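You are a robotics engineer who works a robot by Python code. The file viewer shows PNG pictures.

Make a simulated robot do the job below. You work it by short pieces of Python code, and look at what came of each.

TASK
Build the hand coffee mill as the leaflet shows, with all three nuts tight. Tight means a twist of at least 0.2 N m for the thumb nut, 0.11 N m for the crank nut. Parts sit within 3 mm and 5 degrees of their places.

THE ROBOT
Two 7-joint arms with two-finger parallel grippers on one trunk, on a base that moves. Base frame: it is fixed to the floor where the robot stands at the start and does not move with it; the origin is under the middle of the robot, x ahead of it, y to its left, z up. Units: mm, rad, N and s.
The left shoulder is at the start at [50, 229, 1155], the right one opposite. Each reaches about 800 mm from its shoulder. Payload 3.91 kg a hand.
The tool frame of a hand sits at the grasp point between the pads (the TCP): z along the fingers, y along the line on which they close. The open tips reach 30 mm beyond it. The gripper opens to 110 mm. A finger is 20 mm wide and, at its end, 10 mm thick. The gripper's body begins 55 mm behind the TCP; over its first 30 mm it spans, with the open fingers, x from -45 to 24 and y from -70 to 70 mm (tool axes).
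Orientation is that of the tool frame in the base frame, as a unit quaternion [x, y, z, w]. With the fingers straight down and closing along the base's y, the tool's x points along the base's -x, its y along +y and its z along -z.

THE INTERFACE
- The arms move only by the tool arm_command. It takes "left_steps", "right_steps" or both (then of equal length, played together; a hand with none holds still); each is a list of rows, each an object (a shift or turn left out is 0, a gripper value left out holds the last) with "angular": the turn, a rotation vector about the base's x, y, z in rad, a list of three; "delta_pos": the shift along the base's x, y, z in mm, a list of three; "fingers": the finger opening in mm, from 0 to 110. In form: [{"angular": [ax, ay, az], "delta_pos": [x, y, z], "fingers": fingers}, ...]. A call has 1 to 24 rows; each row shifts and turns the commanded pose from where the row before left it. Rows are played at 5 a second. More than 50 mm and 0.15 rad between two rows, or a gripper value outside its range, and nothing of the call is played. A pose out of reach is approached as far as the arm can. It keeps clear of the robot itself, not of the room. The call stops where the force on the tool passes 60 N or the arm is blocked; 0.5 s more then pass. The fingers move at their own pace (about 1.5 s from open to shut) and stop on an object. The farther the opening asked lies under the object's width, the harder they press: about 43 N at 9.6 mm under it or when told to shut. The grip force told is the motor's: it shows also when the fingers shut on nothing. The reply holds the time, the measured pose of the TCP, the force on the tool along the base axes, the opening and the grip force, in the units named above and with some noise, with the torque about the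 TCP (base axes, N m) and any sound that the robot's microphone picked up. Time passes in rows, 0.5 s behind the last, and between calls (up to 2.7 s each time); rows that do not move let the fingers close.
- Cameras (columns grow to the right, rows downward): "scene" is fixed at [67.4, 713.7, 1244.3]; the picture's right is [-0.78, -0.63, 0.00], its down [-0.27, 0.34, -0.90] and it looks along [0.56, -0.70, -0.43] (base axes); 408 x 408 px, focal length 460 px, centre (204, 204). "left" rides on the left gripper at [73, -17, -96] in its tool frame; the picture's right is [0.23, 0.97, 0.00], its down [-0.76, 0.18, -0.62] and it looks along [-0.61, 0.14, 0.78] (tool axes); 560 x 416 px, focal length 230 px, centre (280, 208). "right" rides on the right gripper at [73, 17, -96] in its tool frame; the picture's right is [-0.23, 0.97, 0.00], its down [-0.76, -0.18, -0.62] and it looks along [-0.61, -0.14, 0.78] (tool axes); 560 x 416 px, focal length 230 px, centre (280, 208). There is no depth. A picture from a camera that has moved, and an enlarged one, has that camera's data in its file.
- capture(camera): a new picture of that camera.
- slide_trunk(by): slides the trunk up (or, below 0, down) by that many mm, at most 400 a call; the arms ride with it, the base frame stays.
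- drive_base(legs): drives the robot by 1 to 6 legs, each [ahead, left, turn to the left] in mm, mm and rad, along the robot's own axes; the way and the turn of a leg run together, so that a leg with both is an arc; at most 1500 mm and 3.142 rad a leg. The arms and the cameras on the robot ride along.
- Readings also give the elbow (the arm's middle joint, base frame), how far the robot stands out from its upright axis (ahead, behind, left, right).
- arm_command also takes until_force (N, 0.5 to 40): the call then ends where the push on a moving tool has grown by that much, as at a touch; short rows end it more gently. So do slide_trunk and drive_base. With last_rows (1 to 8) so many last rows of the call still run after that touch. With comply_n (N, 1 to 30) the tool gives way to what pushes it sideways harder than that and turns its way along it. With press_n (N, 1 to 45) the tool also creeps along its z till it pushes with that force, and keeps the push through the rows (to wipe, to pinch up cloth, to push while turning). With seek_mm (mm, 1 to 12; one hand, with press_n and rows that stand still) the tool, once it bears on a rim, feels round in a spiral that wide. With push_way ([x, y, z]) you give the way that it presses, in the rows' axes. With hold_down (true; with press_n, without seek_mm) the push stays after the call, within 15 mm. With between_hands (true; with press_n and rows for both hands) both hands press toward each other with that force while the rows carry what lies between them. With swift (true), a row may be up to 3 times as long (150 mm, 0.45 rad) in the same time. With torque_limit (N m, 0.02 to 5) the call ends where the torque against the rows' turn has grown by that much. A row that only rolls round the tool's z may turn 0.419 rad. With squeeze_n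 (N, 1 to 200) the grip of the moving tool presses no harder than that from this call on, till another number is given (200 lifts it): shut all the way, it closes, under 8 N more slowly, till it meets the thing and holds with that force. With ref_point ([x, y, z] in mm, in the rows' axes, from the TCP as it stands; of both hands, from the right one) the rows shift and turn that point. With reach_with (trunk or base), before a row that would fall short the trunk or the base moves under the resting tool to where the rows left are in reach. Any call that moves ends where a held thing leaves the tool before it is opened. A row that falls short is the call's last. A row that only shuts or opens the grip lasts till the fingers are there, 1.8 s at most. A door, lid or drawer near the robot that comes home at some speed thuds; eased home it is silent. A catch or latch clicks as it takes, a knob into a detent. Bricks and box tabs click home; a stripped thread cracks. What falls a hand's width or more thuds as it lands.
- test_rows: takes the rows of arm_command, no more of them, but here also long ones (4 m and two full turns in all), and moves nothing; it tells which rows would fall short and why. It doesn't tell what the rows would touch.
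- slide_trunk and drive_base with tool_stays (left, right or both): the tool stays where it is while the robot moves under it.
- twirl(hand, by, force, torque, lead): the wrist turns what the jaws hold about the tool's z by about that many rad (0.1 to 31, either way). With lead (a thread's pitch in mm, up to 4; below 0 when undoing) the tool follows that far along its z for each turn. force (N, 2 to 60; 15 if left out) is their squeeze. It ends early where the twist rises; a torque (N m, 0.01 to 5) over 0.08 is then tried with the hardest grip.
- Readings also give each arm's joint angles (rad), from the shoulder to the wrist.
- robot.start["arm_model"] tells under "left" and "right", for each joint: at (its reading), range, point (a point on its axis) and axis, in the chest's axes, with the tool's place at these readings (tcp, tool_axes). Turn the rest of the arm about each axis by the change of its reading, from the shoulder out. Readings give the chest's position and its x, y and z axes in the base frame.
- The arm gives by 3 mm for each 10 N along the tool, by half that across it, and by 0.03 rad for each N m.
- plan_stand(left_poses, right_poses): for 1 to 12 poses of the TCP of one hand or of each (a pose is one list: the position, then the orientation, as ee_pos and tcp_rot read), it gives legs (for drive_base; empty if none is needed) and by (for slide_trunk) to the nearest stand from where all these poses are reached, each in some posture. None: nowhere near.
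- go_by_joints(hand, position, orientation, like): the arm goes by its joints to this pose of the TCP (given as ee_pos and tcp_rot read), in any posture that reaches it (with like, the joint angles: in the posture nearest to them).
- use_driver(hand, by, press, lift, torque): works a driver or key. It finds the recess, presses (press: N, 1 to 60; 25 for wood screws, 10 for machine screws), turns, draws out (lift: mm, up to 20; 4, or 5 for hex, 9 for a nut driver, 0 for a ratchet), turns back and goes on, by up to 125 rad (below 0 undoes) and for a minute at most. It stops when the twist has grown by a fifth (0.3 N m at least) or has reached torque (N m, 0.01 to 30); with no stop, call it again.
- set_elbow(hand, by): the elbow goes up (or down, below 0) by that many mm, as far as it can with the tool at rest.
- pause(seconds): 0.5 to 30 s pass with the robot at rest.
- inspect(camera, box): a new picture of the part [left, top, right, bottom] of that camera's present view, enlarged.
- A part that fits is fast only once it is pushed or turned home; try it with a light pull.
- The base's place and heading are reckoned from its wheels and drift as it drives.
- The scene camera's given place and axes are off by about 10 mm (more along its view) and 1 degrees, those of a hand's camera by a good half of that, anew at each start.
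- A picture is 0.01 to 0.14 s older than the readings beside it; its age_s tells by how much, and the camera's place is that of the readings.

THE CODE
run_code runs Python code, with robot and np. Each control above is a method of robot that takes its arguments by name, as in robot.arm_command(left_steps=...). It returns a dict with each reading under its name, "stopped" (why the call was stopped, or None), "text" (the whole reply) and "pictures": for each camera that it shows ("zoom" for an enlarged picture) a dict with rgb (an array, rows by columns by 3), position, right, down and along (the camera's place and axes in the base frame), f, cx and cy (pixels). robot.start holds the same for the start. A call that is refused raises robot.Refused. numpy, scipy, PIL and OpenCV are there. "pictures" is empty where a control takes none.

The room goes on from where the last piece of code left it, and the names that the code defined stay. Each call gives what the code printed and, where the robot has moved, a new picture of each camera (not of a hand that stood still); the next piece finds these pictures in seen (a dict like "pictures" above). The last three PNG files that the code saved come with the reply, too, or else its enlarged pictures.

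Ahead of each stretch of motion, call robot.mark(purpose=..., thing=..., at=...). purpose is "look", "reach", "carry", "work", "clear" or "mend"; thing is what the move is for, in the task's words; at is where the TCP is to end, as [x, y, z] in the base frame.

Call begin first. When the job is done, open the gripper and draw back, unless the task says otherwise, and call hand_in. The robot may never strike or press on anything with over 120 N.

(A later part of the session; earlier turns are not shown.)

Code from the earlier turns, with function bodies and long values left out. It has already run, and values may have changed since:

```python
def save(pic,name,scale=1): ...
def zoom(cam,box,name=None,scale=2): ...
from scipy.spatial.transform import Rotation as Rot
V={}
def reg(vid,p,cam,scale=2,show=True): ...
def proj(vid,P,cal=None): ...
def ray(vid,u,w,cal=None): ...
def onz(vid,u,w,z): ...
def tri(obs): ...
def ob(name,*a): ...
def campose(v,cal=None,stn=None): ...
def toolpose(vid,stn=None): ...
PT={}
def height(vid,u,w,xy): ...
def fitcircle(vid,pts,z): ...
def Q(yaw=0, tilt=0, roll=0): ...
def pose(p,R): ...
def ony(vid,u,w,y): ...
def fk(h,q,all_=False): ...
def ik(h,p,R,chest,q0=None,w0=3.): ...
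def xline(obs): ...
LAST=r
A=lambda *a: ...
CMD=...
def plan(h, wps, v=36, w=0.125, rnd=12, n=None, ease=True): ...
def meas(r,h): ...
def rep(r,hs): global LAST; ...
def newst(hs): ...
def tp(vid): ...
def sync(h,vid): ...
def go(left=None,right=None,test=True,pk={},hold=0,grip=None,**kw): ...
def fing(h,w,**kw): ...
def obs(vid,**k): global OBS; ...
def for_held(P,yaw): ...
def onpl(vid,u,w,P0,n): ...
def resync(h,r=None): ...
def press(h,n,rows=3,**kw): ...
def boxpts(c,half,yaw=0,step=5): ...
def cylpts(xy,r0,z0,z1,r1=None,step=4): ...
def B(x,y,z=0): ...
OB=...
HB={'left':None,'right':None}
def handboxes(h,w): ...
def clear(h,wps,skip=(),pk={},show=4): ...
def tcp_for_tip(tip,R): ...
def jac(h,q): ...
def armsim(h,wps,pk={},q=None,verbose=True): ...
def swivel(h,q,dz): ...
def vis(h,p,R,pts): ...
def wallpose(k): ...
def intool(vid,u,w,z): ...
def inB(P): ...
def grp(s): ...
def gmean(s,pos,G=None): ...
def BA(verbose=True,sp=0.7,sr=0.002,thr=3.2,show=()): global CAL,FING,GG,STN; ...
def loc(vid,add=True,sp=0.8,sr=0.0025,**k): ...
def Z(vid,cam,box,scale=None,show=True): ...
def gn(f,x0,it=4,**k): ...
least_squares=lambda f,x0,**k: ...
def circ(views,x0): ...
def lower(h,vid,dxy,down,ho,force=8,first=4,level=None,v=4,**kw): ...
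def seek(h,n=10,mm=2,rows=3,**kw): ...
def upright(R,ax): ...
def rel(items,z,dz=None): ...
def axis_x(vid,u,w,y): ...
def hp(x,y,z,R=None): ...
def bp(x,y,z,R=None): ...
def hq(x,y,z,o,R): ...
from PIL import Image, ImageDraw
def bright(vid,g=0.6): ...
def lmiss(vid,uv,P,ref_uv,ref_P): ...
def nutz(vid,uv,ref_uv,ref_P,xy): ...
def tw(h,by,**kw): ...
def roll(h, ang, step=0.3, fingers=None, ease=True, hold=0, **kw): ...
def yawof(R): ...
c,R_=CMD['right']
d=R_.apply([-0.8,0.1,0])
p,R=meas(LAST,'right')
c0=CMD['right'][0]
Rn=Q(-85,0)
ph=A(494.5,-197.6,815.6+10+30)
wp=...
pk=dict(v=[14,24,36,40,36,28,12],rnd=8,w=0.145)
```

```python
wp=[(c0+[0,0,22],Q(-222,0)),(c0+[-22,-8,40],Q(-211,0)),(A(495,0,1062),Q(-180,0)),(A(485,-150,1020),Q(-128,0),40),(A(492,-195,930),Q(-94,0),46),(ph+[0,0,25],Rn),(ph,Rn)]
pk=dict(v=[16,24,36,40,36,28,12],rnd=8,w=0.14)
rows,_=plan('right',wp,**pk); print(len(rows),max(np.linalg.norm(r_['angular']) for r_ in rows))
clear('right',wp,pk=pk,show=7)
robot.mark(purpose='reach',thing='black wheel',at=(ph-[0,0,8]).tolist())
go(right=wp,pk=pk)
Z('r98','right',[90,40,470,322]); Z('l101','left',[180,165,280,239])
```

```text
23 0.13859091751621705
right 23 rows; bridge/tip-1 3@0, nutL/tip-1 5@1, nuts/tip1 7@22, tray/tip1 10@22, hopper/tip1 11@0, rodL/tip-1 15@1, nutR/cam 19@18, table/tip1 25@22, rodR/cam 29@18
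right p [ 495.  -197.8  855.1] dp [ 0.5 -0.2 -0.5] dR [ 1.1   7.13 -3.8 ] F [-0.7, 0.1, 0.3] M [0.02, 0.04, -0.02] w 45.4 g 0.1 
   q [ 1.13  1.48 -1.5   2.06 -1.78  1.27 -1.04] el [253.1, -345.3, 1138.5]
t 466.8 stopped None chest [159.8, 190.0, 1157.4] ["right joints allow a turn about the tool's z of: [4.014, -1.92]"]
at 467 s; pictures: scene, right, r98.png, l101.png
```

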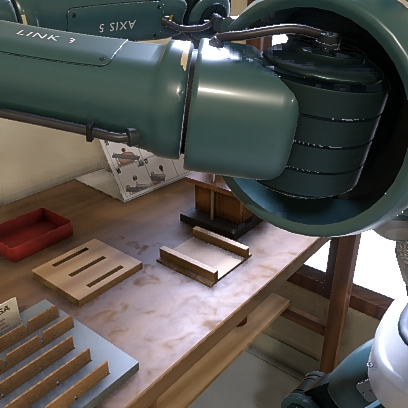

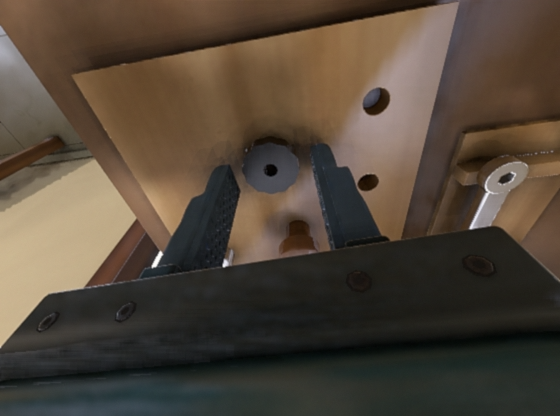

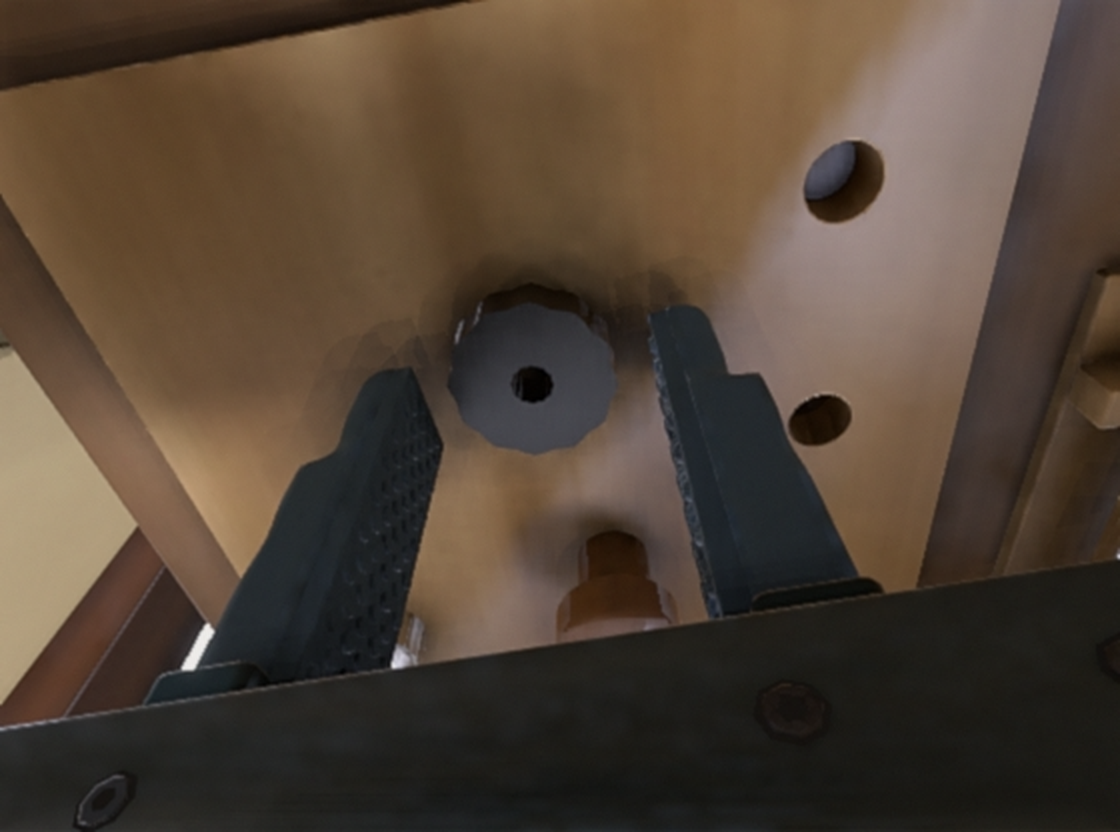

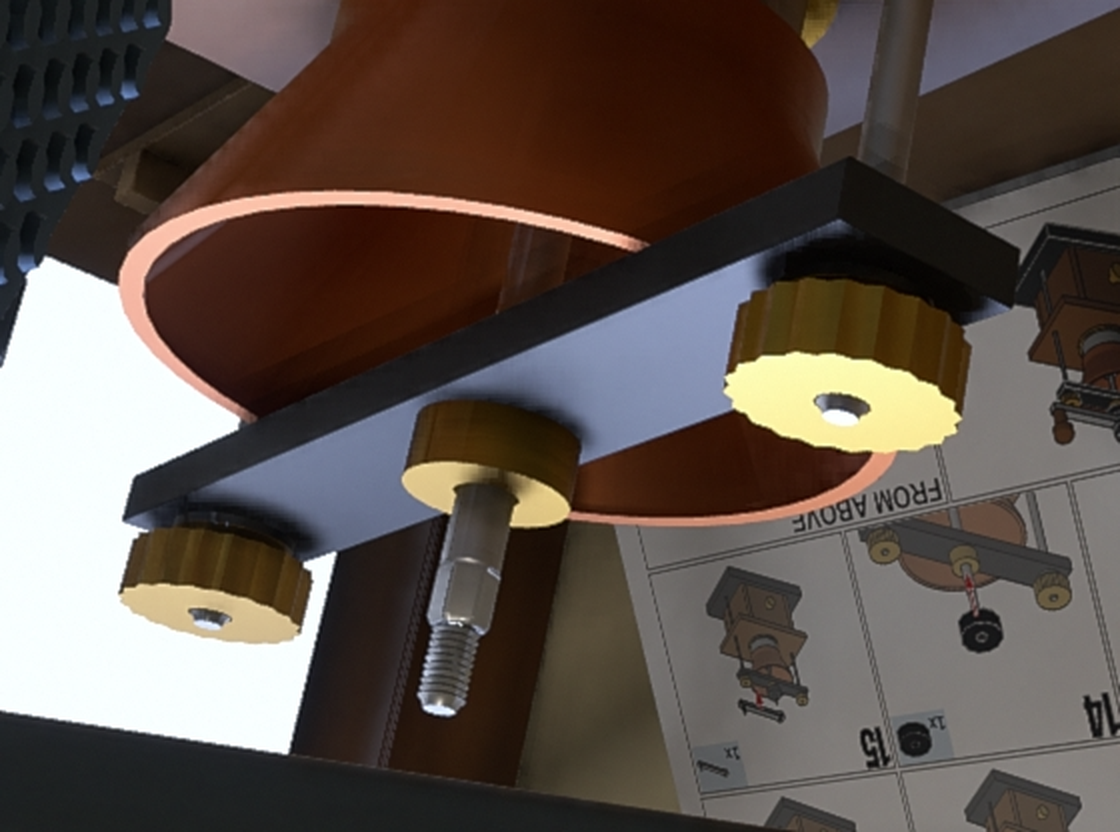

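```python
Z('r99','right',[0,0,560,416],show=False)
obs('r99',tFL=(144,149),tBL=(918,5),crankH=(1013,356))
loc('r98',wheel=(532,384),holeA=(843,181),holeB=(820,419))
p,R=tp('r98'); nt=onz('r98',532,384,825.9); print('tip',p+R.apply([0,0,30]),'wheel in tool',R.inv().apply(nt-p), R.apply([0,0,1]))
sync('right','r98'); c0=CMD['right'][0]
tgt=A(nt[0],nt[1],817.4+30); print(tgt-c0)
go(right=[(tgt,Q(-85,0),40)],pk=dict(v=4),grip=15,squeeze_n=30)
Z('r100','right',[90,40,470,322])
```

```text
loc [0.19 0.56 0.43] [ 0.5  -0.21  1.2 ] res {}
 tool [ 496.08 -198.18  855.09] vs cmd [ 1.58 -0.58 -0.51] [ 1.52  6.2  -4.36]
tip [ 495.9  -198.13  825.09] wheel in tool [ 0.84 -1.31 29.2 ] [-0.01  0.   -1.  ]
sync [ 1.58 -0.58 -0.51] [ 1.52  6.2  -4.36]
[-1.56  0.77 -7.69]
right p [ 492.5 -197.6  848.2] dp [-2.02 -0.19  0.8 ] dR [ 0.12 -2.83 -0.98] F [-0.8, -0.5, 0.2] M [-0.03, 0.0, -0.01] w 33.1 g 26.1 
   q [ 1.11  1.48 -1.5   2.07 -1.8   1.25 -1.03] el [251.1, -345.5, 1136.5]
t 468.2 stopped None chest [159.7, 190.0, 1157.4] ["right joints allow a turn about the tool's z of: [4.014, -1.92]"]
at 468 s; pictures: scene, right, r100.png
```

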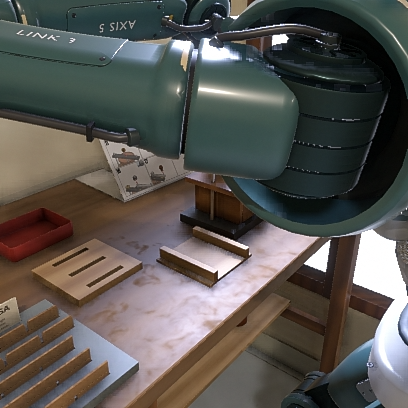

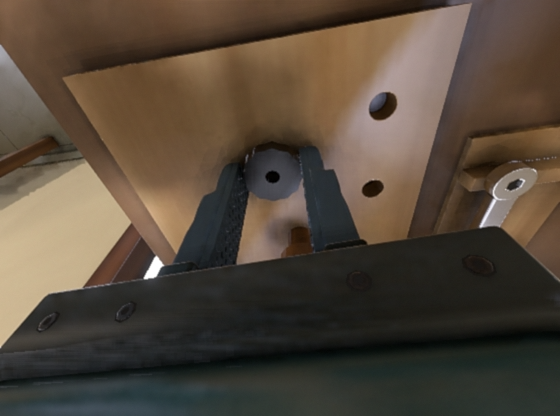

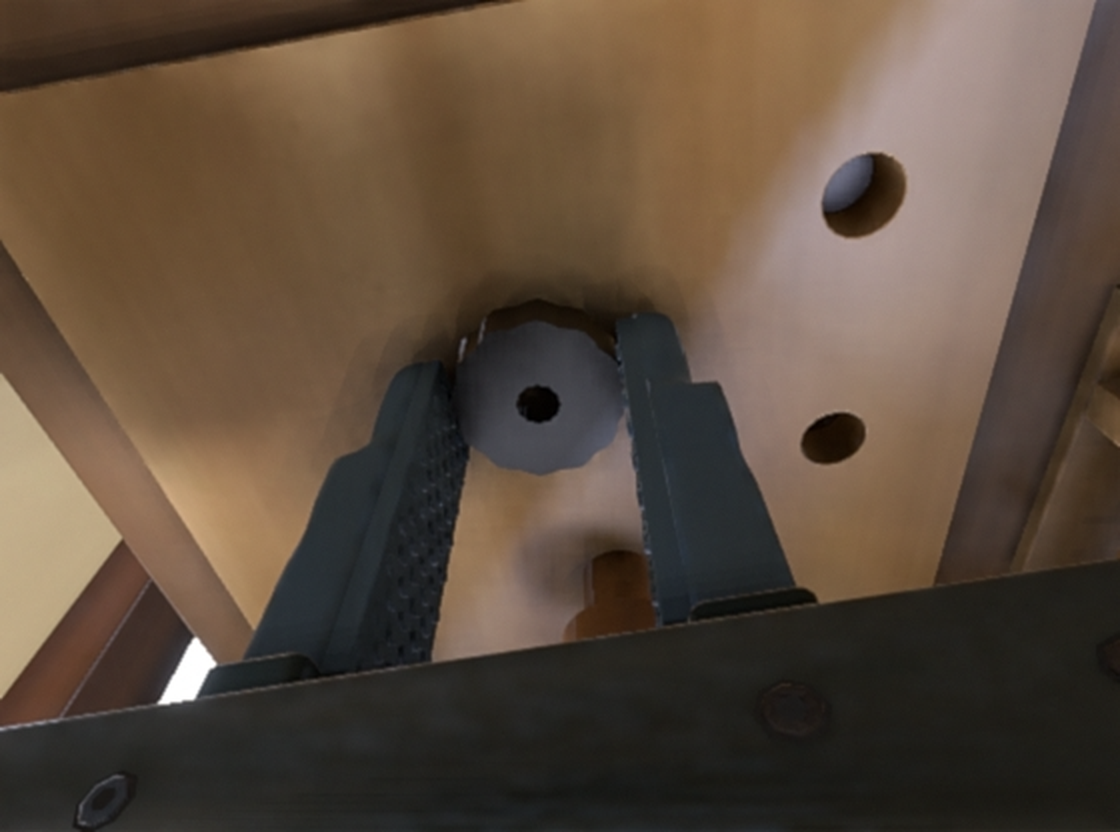

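```python
Z('r101','right',[0,0,560,416],show=False)
obs('r101',tFL=(125,154),tBL=(942,8),crankH=(1029,369))
loc('r100',holeA=(864,195),holeB=(833,438))
p,R=tp('r100'); wo=R.inv().apply(onz('r100',538,404,825.9)-p); print(wo)
sync('right','r100'); Rr=CMD['right'][1]; wax=Rr.inv().apply([0,0,1.]); Rt=Rr
OB['nuts']=cylpts((437,-276.2),13,816,836)
HB['right']=(wo+[0,0,5],A(16,16,5),Rot.identity(),34)
c0=CMD['right'][0]; SH=A(552.9,8.4,1018.7)
BIAS=A(0,-0.5,0)
wp=[(c0+[0,0,22],Rr),(c0+[0,4,120],Rt),(hq(515,-110,1035,wo,Rt),Rt),(hq(SH[0],SH[1]-6,1052,wo,Rt)+BIAS,Rt),(hq(SH[0],SH[1],1042,wo,Rt)+BIAS,Rt),(hq(SH[0],SH[1],1033,wo,Rt)+BIAS,Rt)]
pk=dict(v=[12,34,36,30,10,6],rnd=6)
clear('right',wp,pk=pk,show=7)
robot.mark(purpose='carry',thing='black wheel',at=hq(SH[0],SH[1],999.5,wo,Rt).tolist())
go(right=wp,pk=pk,hold=2)
Z('r102','right',[90,0,440,260]); Z('l102','left',[195,200,250,241])
```

```text
loc [ 0.17  0.05 -0.29] [ 0.46 -1.15  1.84] res {}
 tool [ 494.4  -197.37  848.26] vs cmd [-0.13  0.04  0.86] [-2.84 -5.64  1.16]
[ 0.03 -0.12 22.36]
sync [-0.13  0.04  0.86] [-2.84 -5.64  1.16]
right 17 rows; tray/held 1@0, shaft/held 4@16, table/held 16@0, bridge/cam 17@3, nutR/cam 21@3, knob/held 27@0, rodR/cam 32@3, top/cam 34@0, bush2/held 34@16
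right p [ 552.2    8.2 1054.5] dp [-0.7   0.26 -0.86] dR [ 2.96  2.81 -2.14] F [-0.4, 0.6, 0.4] M [-0.03, -0.01, -0.02] w 32.8 g 26.3 
   q [ 1.68  0.85 -1.39  2.03 -1.4   1.77 -0.45] el [427.2, -259.5, 1182.6]
t 472.1 stopped None chest [159.6, 190.3, 1154.8] ["right joints allow a turn about the tool's z of: [3.491, -2.443]"]
at 472 s; pictures: scene, right, r102.png, l102.png
```

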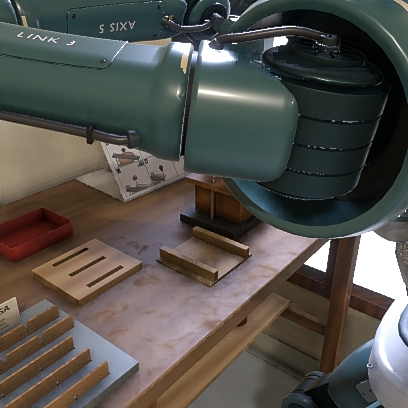

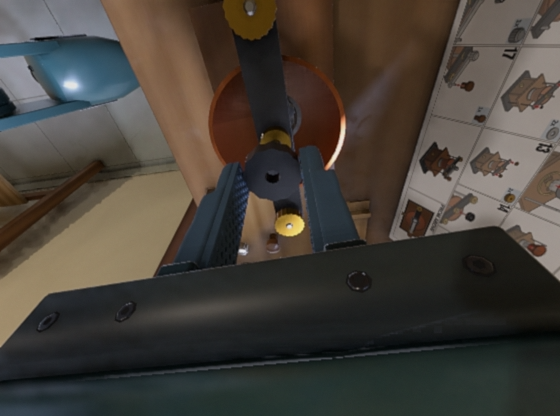

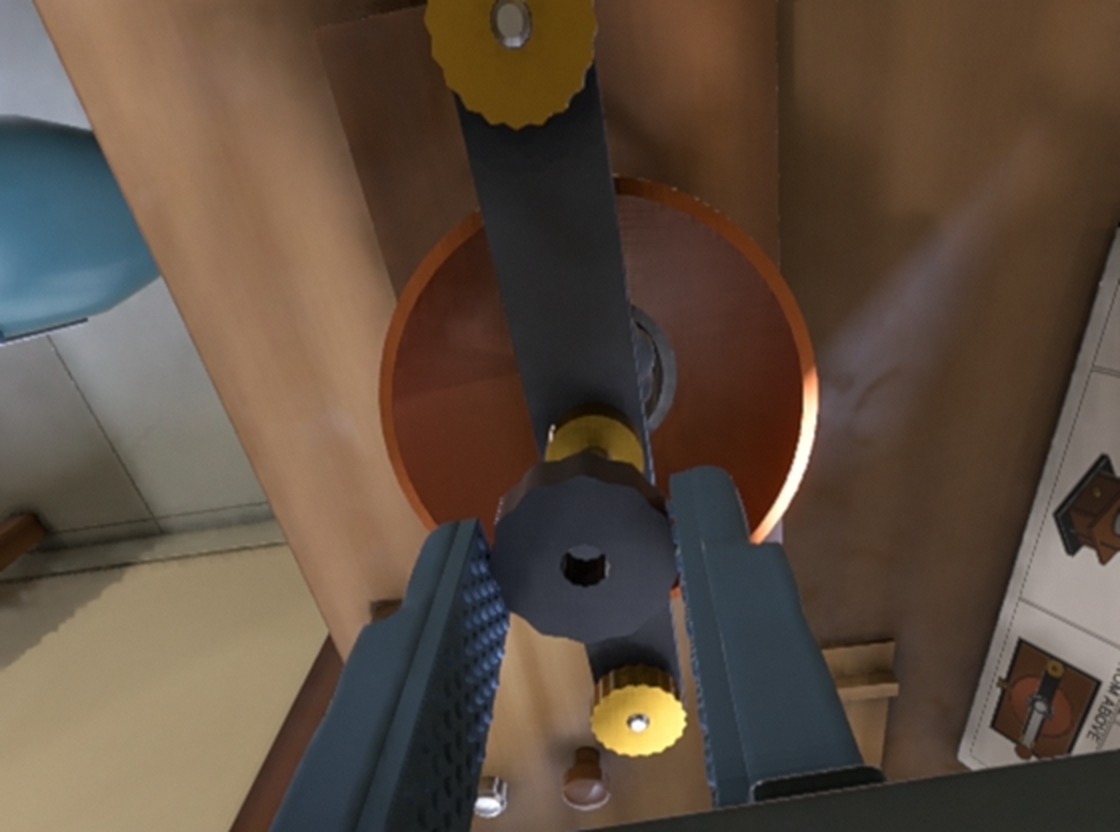

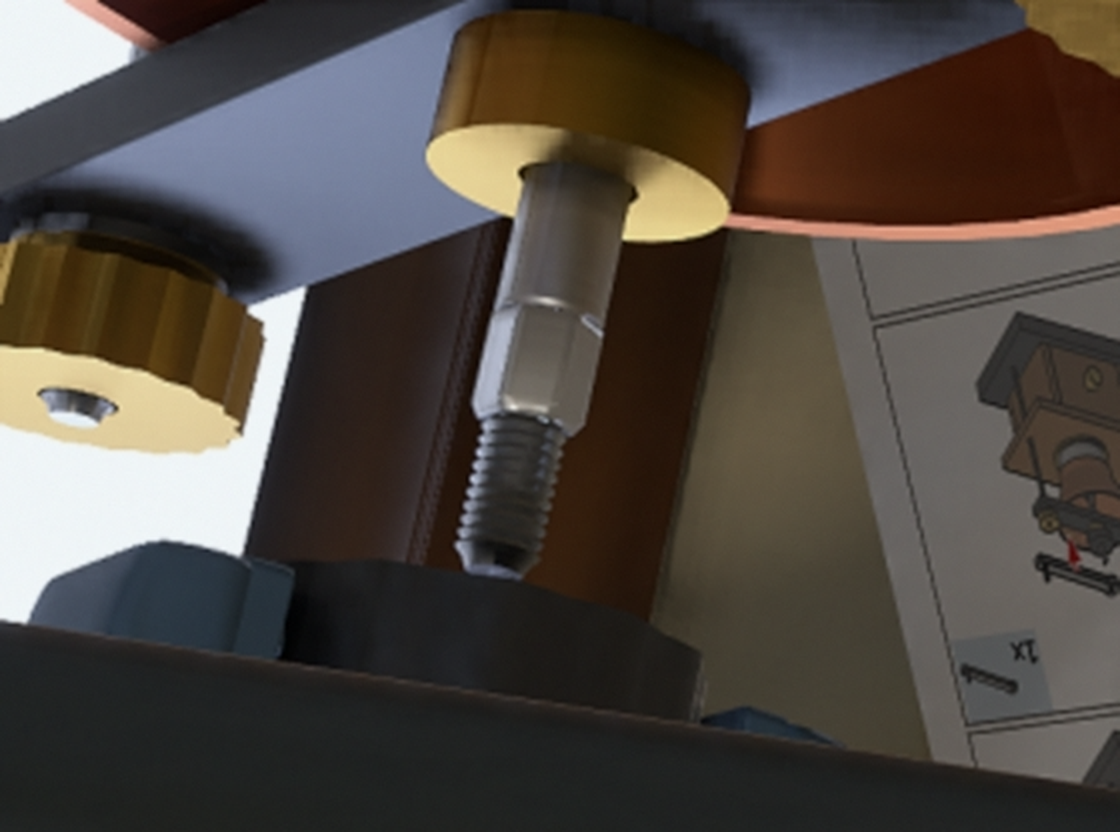

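```python
loc('r102',rodLtop=(511,20),rodRtop=(638,723),uFL=(315,33))
p,R=tp('r102'); wt=p+R.apply(wo); print('wheel top',wt,R.apply(wax))
print('bush',fitcircle('r102',[(545,458),(553,434),(573,419),(596,414),(620,422),(637,440),(644,465)],989))
off=proj('l102',PT['rodRtop'])-[73,419]
print('shaft tip left',onz('l102',*(np.array([495,573])+off),1018.7),'bush top',onz('l102',*(np.array([578,183])+off),989))
a=np.linspace(0,6.28,200); ring=np.c_[wt[0]+17*np.cos(a),wt[1]+17*np.sin(a),np.full(200,wt[2]-10.3)]
q=proj('l102',ring)-off; print('right extreme',q[q[:,0].argmax()],'top',q[q[:,1].argmin()])
```

```text
loc [-0.3  -0.57  0.97] [-0.5  -0.52  0.61] res {}
 tool [ 551.97    8.02 1056.  ] vs cmd [-0.93  0.07  0.64] [0.59 2.12 0.15]
wheel top [ 551.92    7.98 1033.64] [ 0. -0.  1.]
bush (array([553.12,   7.67]), np.float64(11.034813223750282), np.float64(0.1446382234700785))
shaft tip left [ 552.72    9.02 1018.7 ] bush top [552.42   9.17 989.  ]
right extreme [706.87 674.16] top [322.57 557.38]
at 472 s; pictures: none, as the robot has not moved
```

```python
lower('right','r102',(1.0,0.2),38,wo,force=5,first=3.5,v=3.2)
Z('r103','right',[210,110,340,207]); Z('l103','left',[195,190,250,231])
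```

```text
sync [-0.93  0.07  0.64] [0.59 2.12 0.15]
right p [ 551.5    9.4 1038.8] dp [-1.47  1.18 20.8 ] dR [ 2.37  0.69 -2.29] F [1.0, 0.0, 0.7] M [-0.01, 0.02, -0.03] w 32.8 g 25.6 
   q [ 1.64  0.85 -1.41  2.04 -1.43  1.74 -0.45] el [427.1, -258.5, 1175.0]
t 474.4 stopped stopped in row 9 (right hand): the force on the tool changed by as much as was asked; the commanded pose now lies on the row's line, as far along as the tool got chest [159.5, 190.3, 1154.7] ["right joints allow a turn about the tool's z of: [3.491, -2.443]", "stopped in row 9 (right hand): the force on the tool changed by as much as was asked; the commanded pose now lies on the row's line, as far along as the tool got"]
sank 15.700000000000045
at 474 s; pictures: scene, right, r103.png, l103.png
```

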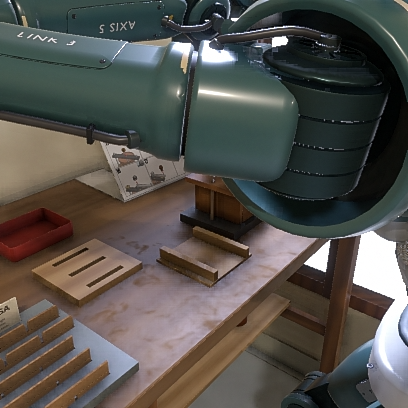

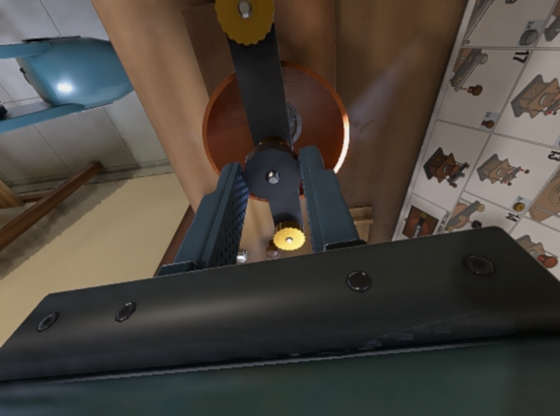

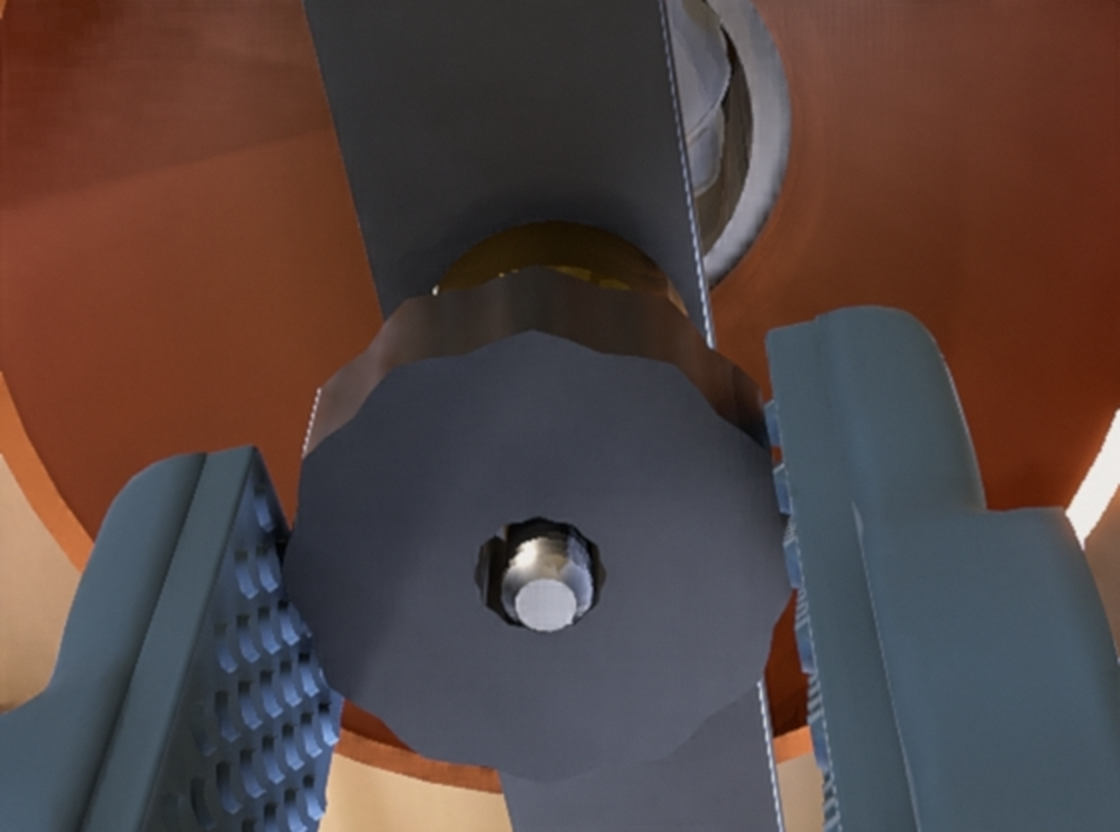

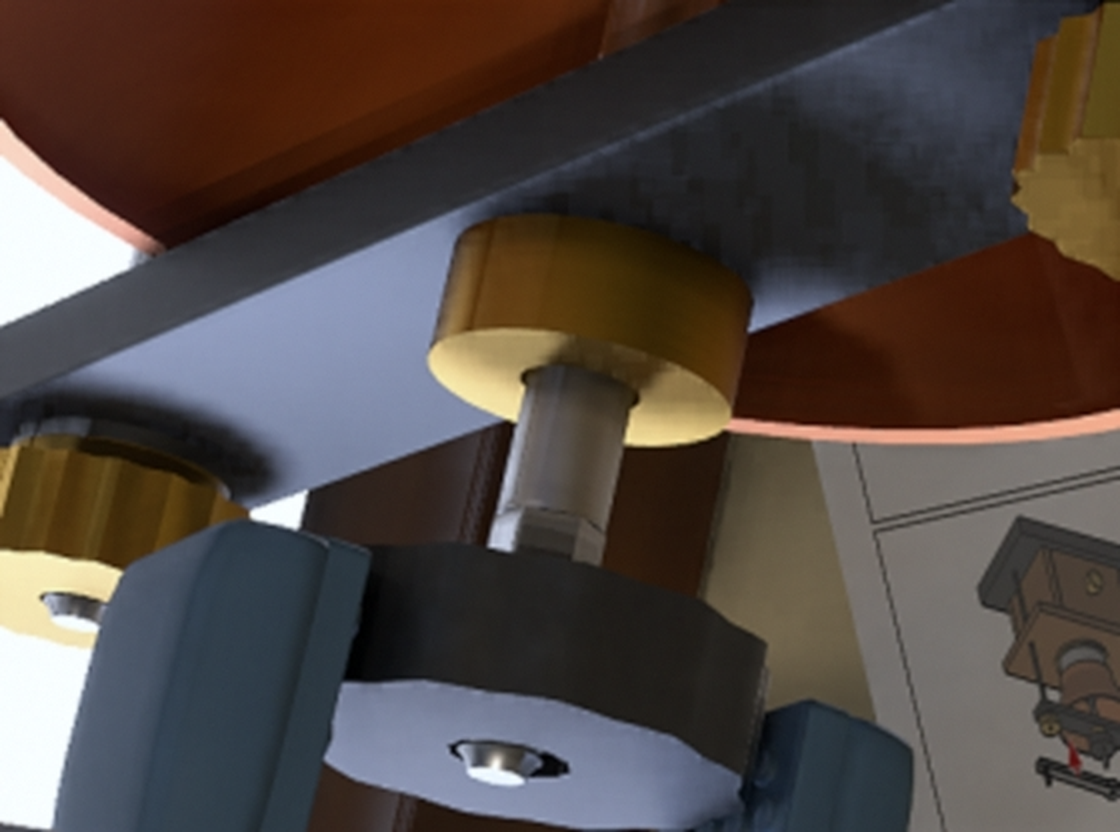

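```python
d=rel([('r103',(546,604),(541,574)),('l103',(497,774),(508,758))],1018.7)
```

```text
rel [-0.18  1.62 -0.96] res [-1.35  1.57  2.12 -0.49] targets [array([ 553.01,    7.8 , 1018.7 ]), array([ 554.52,    5.64, 1018.7 ])]
at 474 s; pictures: none, as the robot has not moved
```

```python
c,R_=CMD['right']; z0=LAST['right_ee_pos'][2]
r=go(right=[(c+[0.2,-1.05,0.3],None),(c+[0.2,-1.05,-4],None),(c+[0.2,-1.05,-21],None)],pk=dict(v=[0.7,1.6,3],rnd=0),until_force=6)
print('sank',z0-r['right_ee_pos'][2])
if r['stopped']: resync('right')
Z('r104','right',[210,110,340,207]); Z('l104','left',[195,190,250,231])
```

```text
right p [ 553.6    7.2 1021.1] dp [ 1.9  -1.15  3.3 ] dR [ 0.9   2.04 -2.29] F [-1.6, 0.0, 2.3] M [0.0, 0.13, -0.04] w 32.8 g 24.7 
   q [ 1.61  0.86 -1.42  2.05 -1.47  1.72 -0.46] el [424.9, -261.9, 1166.5]
t 477.1 stopped None chest [159.3, 190.3, 1154.8] ["right joints allow a turn about the tool's z of: [3.491, -2.443]", 'heard: snap']
sank 17.699999999999932
at 477 s; pictures: scene, right, r104.png, l104.png
```

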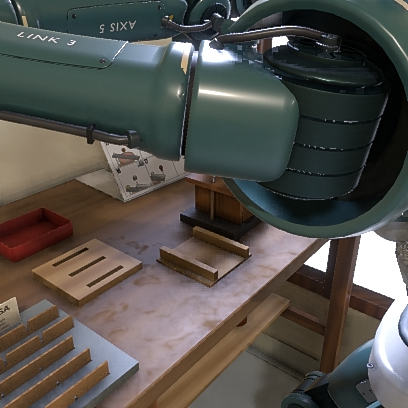

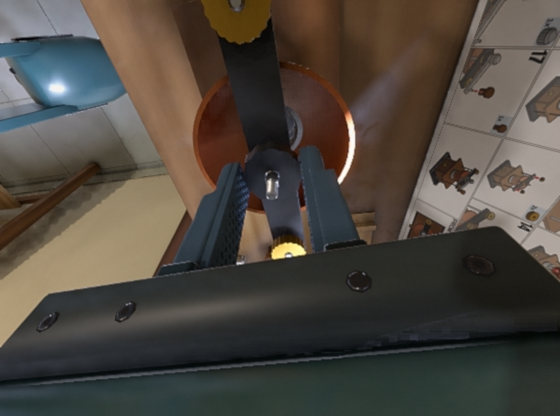

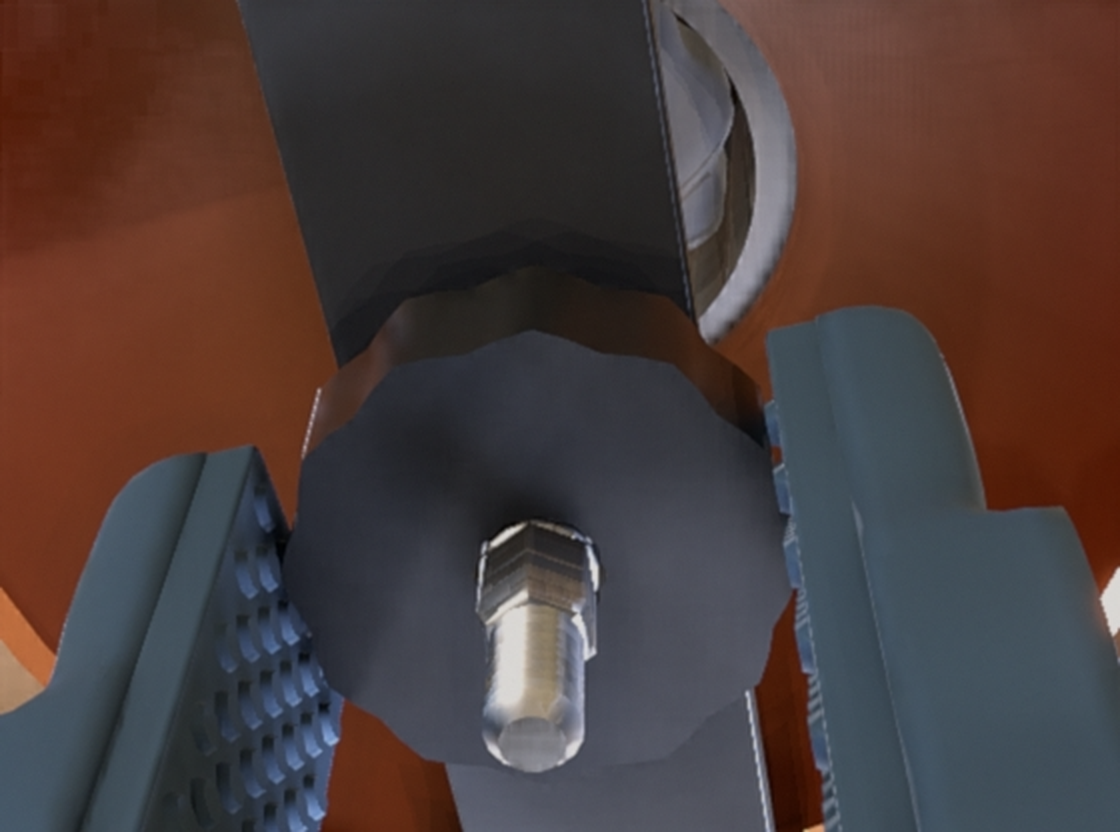

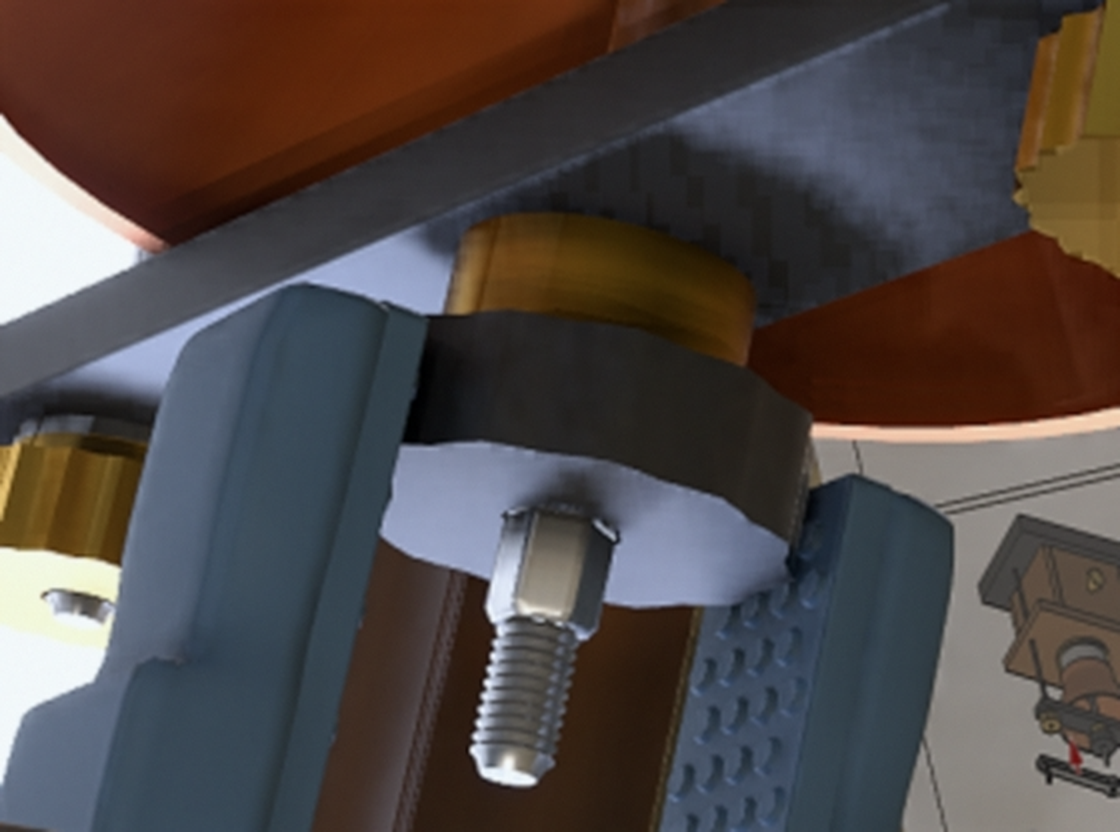

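```python
Z('r105','right',[250,160,296,208]); Z('r106','right',[90,0,440,260],show=False); Z('l105','left',[210,210,234,230])
```

```text
at 477 s; pictures: r105.png, l105.png
```

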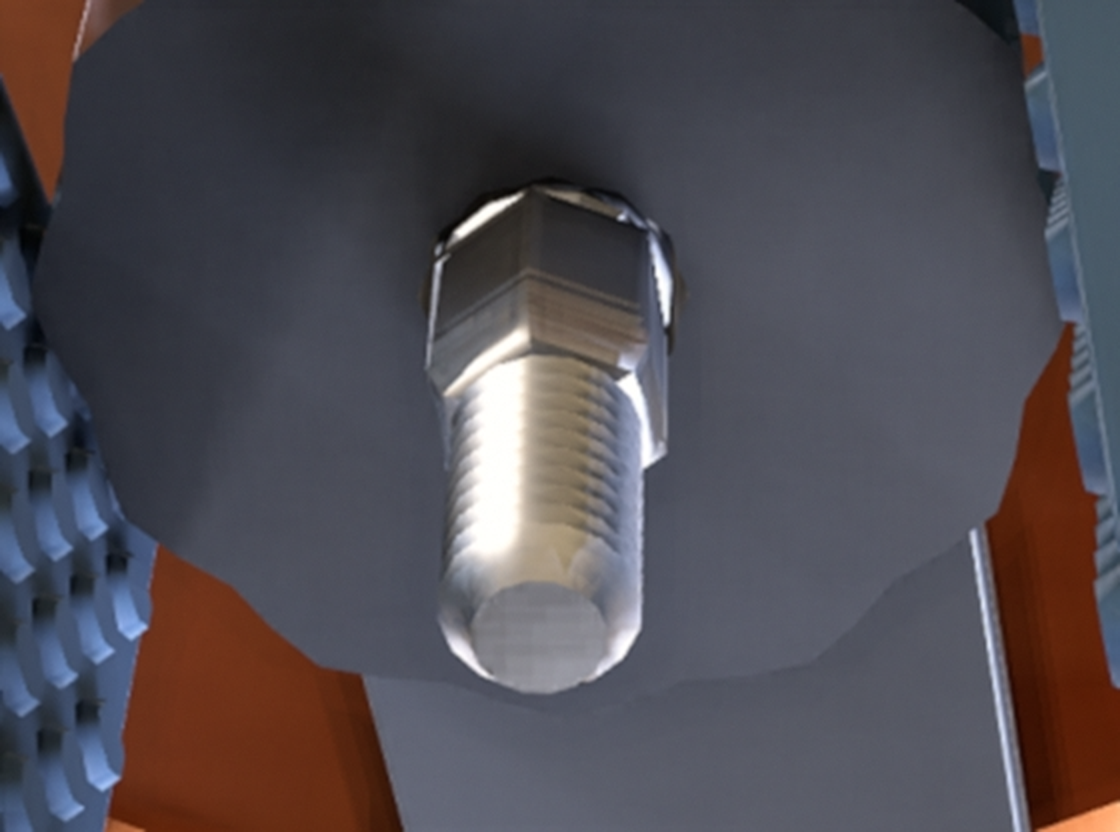

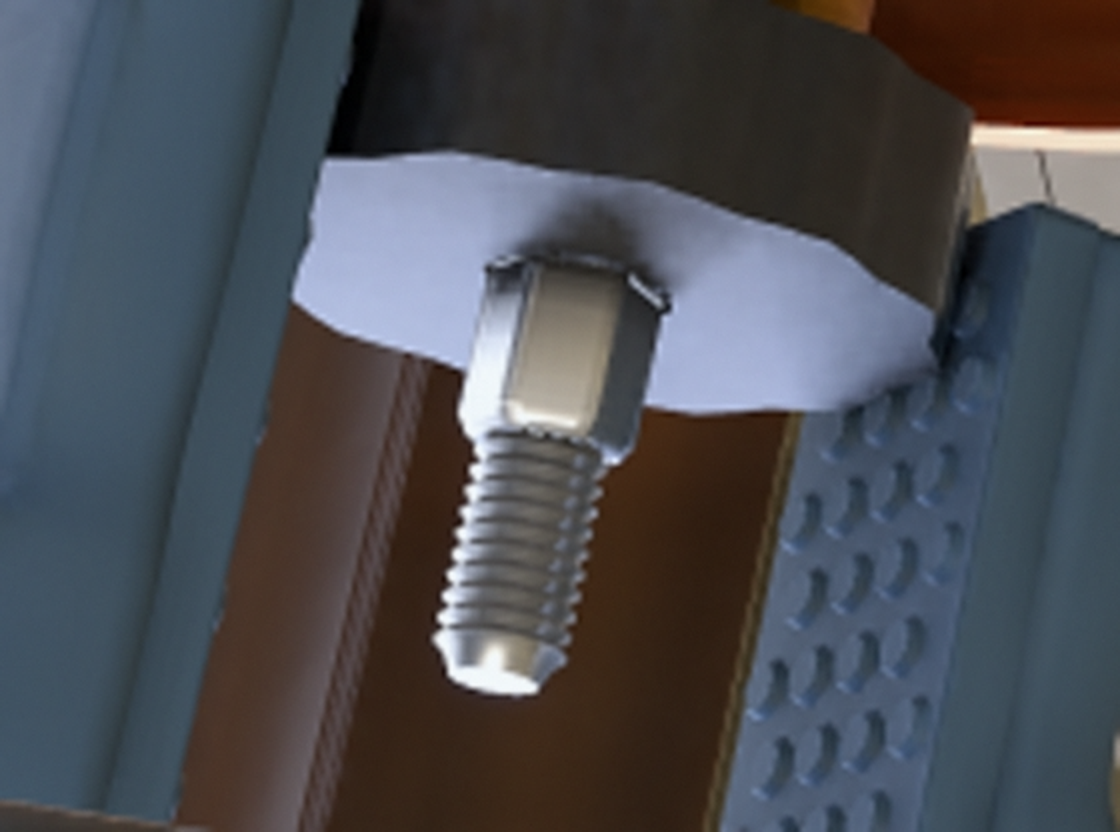

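```python
print(proj('r106',PT['rodLtop']),proj('r106',PT['rodRtop']))
def hexfit(vid,pts,z):
    P=np.array([onz(vid,*p,z)[:2] for p in pts]); (c,r,e)=fitcircle(vid,pts,z)
    a=np.degrees(np.arctan2(*(P-c)[:,::-1].T)); ed=np.diff(P,axis=0); ea=np.degrees(np.arctan2(ed[:,1],ed[:,0]))
    print(vid,'c',c,'r',round(r,2),'corner az',a.round(1),'edge az mod60',(ea%60).round(1),np.linalg.norm(ed,axis=1).round(2))
hexfit('r105',[(436,256),(531,190),(648,229),(668,325)],999.8)
hexfit('r105',[(427,368),(525,335),(645,362),(666,448)],1006.5)
for k in ['r40','r42','r48']:
    a=V[k]['rgb']; u=proj(k,PT['crankH'])/2; x0,y0=int(u[0]-55),int(u[1]-50)
    Image.fromarray(np.asarray(a,np.uint8)).crop((x0,y0,x0+110,y0+110)).resize((880,880),Image.BICUBIC).save('h_'+k+'.png'); print(k,x0,y0)
```

```text
[471.27  -6.46] [640.38 815.9 ]
r105 c [552.78   6.89] r 3.96 corner az [150.1  90.2  29.9 -24.6] edge az mod60 [29.5 30.9 31.9] [3.94 3.98 3.63]
r105 c [552.36   5.76] r 4.11 corner az [134.5  86.9  31.7 -13.3] edge az mod60 [13.  37.  33.3] [3.28 3.81 3.22]
r40 26 190
r42 55 199
r48 462 154
at 477 s; pictures: h_r40.png, h_r42.png, h_r48.png
```

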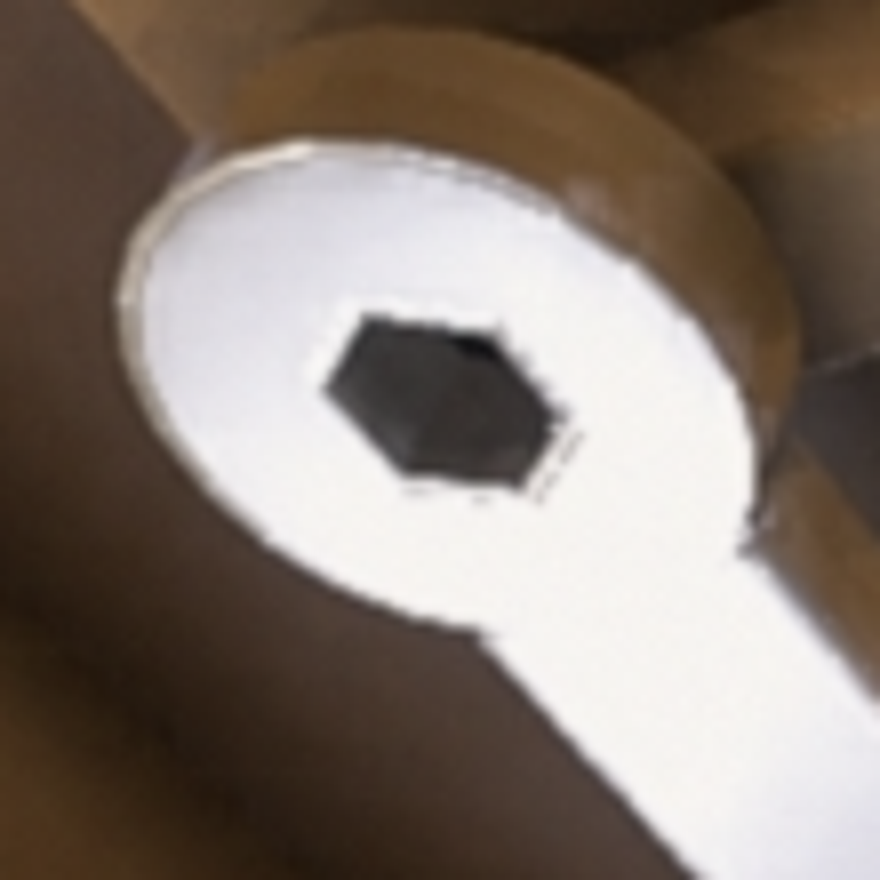

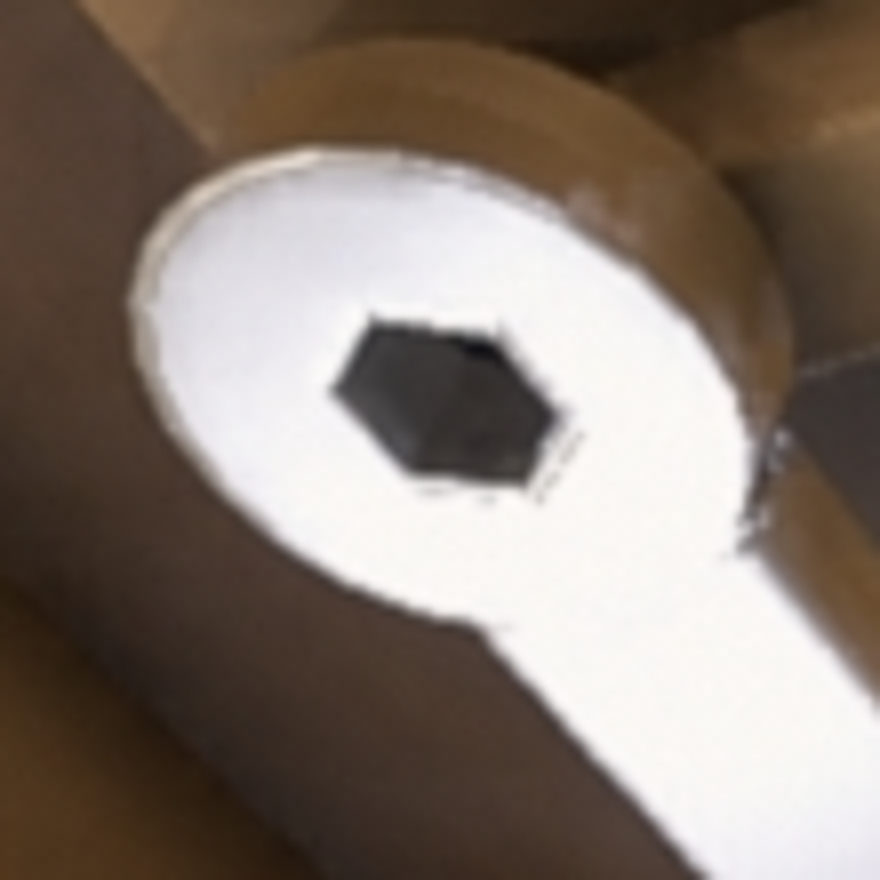

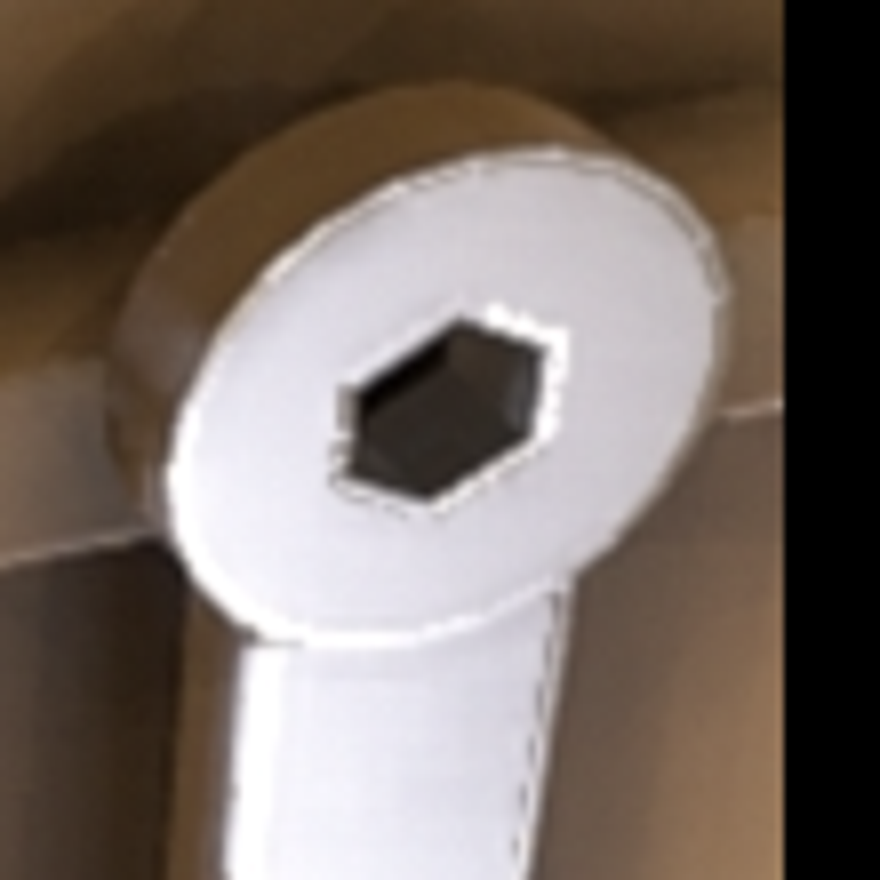

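```python
cv=lambda x0,y0,L:[((x0+u/8)*2,(y0+v/8)*2) for u,v in L]
hexfit('r40',cv(26,190,[(366,315),(492,334),(560,416),(521,489),(402,474),(325,388),(366,315)]),825.8)
hexfit('r48',cv(462,154,[(463,318),(546,349),(535,435),(427,501),(346,473),(356,387),(463,318)]),825.8)
print(fitcircle('r40',cv(26,190,[(116,300),(170,190),(320,140),(500,180),(680,305),(757,480),(400,610),(230,510),(145,400)]),825.8))
print('bottom',[fitcircle('r40',cv(26,190,[(240,90),(320,38),(420,25),(560,55),(690,140),(780,260),(798,340)]),z) for z in (817,818,819)])
print('arm',[onz('r48',*uv,825.3) for uv in [(984,470),(965,700),(1066,458),(1031,695)]])
```

```text
r40 c [ 631.48 -222.64] r 4.2 corner az [  90.1   27.9  -27.1  -88.4 -150.1  150.    90.1] edge az mod60 [29.4 29.6 32.9 30.6 29.8 30.1] [4.35 3.88 4.28 4.32 4.19 4.19]
r48 c [ 631.92 -223.07] r 4.16 corner az [  87.2   27.9  -26.7  -93.5 -152.6  152.1   87.2] edge az mod60 [28.3 31.5 27.8 28.9 30.  28.4] [4.1  3.87 4.56 4.07 3.91 4.47]
(array([ 631.48, -222.7 ]), np.float64(11.092317683581518), np.float64(0.11847464285200893))
bottom [(array([ 631.21, -222.76]), np.float64(10.924946931538242), np.float64(0.07810238725661556)), (array([ 631.91, -222.32]), np.float64(10.823230787539982), np.float64(0.07737521908333456)), (array([ 632.6 , -221.89]), np.float64(10.721514643563703), np.float64(0.07664805092432836))]
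arm [array([ 624.74, -232.93,  825.3 ]), array([ 625.4 , -292.24,  825.3 ]), array([ 638.48, -233.69,  825.3 ]), array([ 639.67, -293.87,  825.3 ])]
at 477 s; pictures: none, as the robot has not moved
```

```python
HB['right']=None
OB['wheel']=cylpts((553,8.2),17,989,999.5)
robot.mark(purpose='clear',thing='black wheel',at=[553,8,1056])
fing('right',42)
CMD['right']=[A(553.0,8.2,1020.5),CMD['right'][1]]
c0=CMD['right'][0]
Rn=Q(-90,0)
ph=A(631.6,-222.7,827+30)
wp=[(c0+[0,0,26],None),(c0+[3,-14,42],None),(A(590,-110,1050),Rn),(A(628,-215,940),Rn,34),(ph+[0,0,25],Rn),(ph,Rn)]
pk=dict(v=[16,24,38,38,28,12],rnd=8)
clear('right',wp,pk=pk,show=7)
robot.mark(purpose='reach',thing='crank',at=(ph-[0,0,8]).tolist())
go(right=wp,pk=pk)
Z('r107','right',[90,20,440,280]); Z('l106','left',[180,165,280,239])
```

```text
right p [ 554.5    6.8 1019.7] dp [ 2.8  -1.55  1.9 ] dR [ 5.32 -2.01 -0.8 ] F [-0.3, 0.5, -0.6] M [-0.02, -0.03, -0.03] w 42.0 g 0.1 
   q [ 1.6   0.86 -1.42  2.05 -1.48  1.71 -0.46] el [424.8, -260.1, 1165.5]
t 477.9 stopped None chest [159.6, 190.3, 1154.7] ["right joints allow a turn about the tool's z of: [3.491, -2.443]"]
right 16 rows; wheel/tip-1 4@0, crank/tip1 10@15, bush2/tip-1 11@0, bridge/tip-1 14@0, shaft/tip-1 17@2, tray/tip-1 22@15, table/tip1 26@15, nutR/tip-1 26@6, hopper/tip1 28@0
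right p [ 632.2 -222.   856.6] dp [ 0.6  0.7 -0.4] dR [ 5.66  0.   -2.83] F [0.2, -0.4, -0.8] M [-0.03, 0.02, -0.01] w 34.5 g 0.0 
   q [ 1.26  1.13 -1.51  1.49 -1.68  1.35 -1.2 ] el [353.9, -308.6, 1113.5]
t 481.6 stopped None chest [160.8, 190.6, 1158.3] ["right joints allow a turn about the tool's z of: [4.189, -1.745]"]
at 482 s; pictures: scene, right, r107.png, l106.png
```

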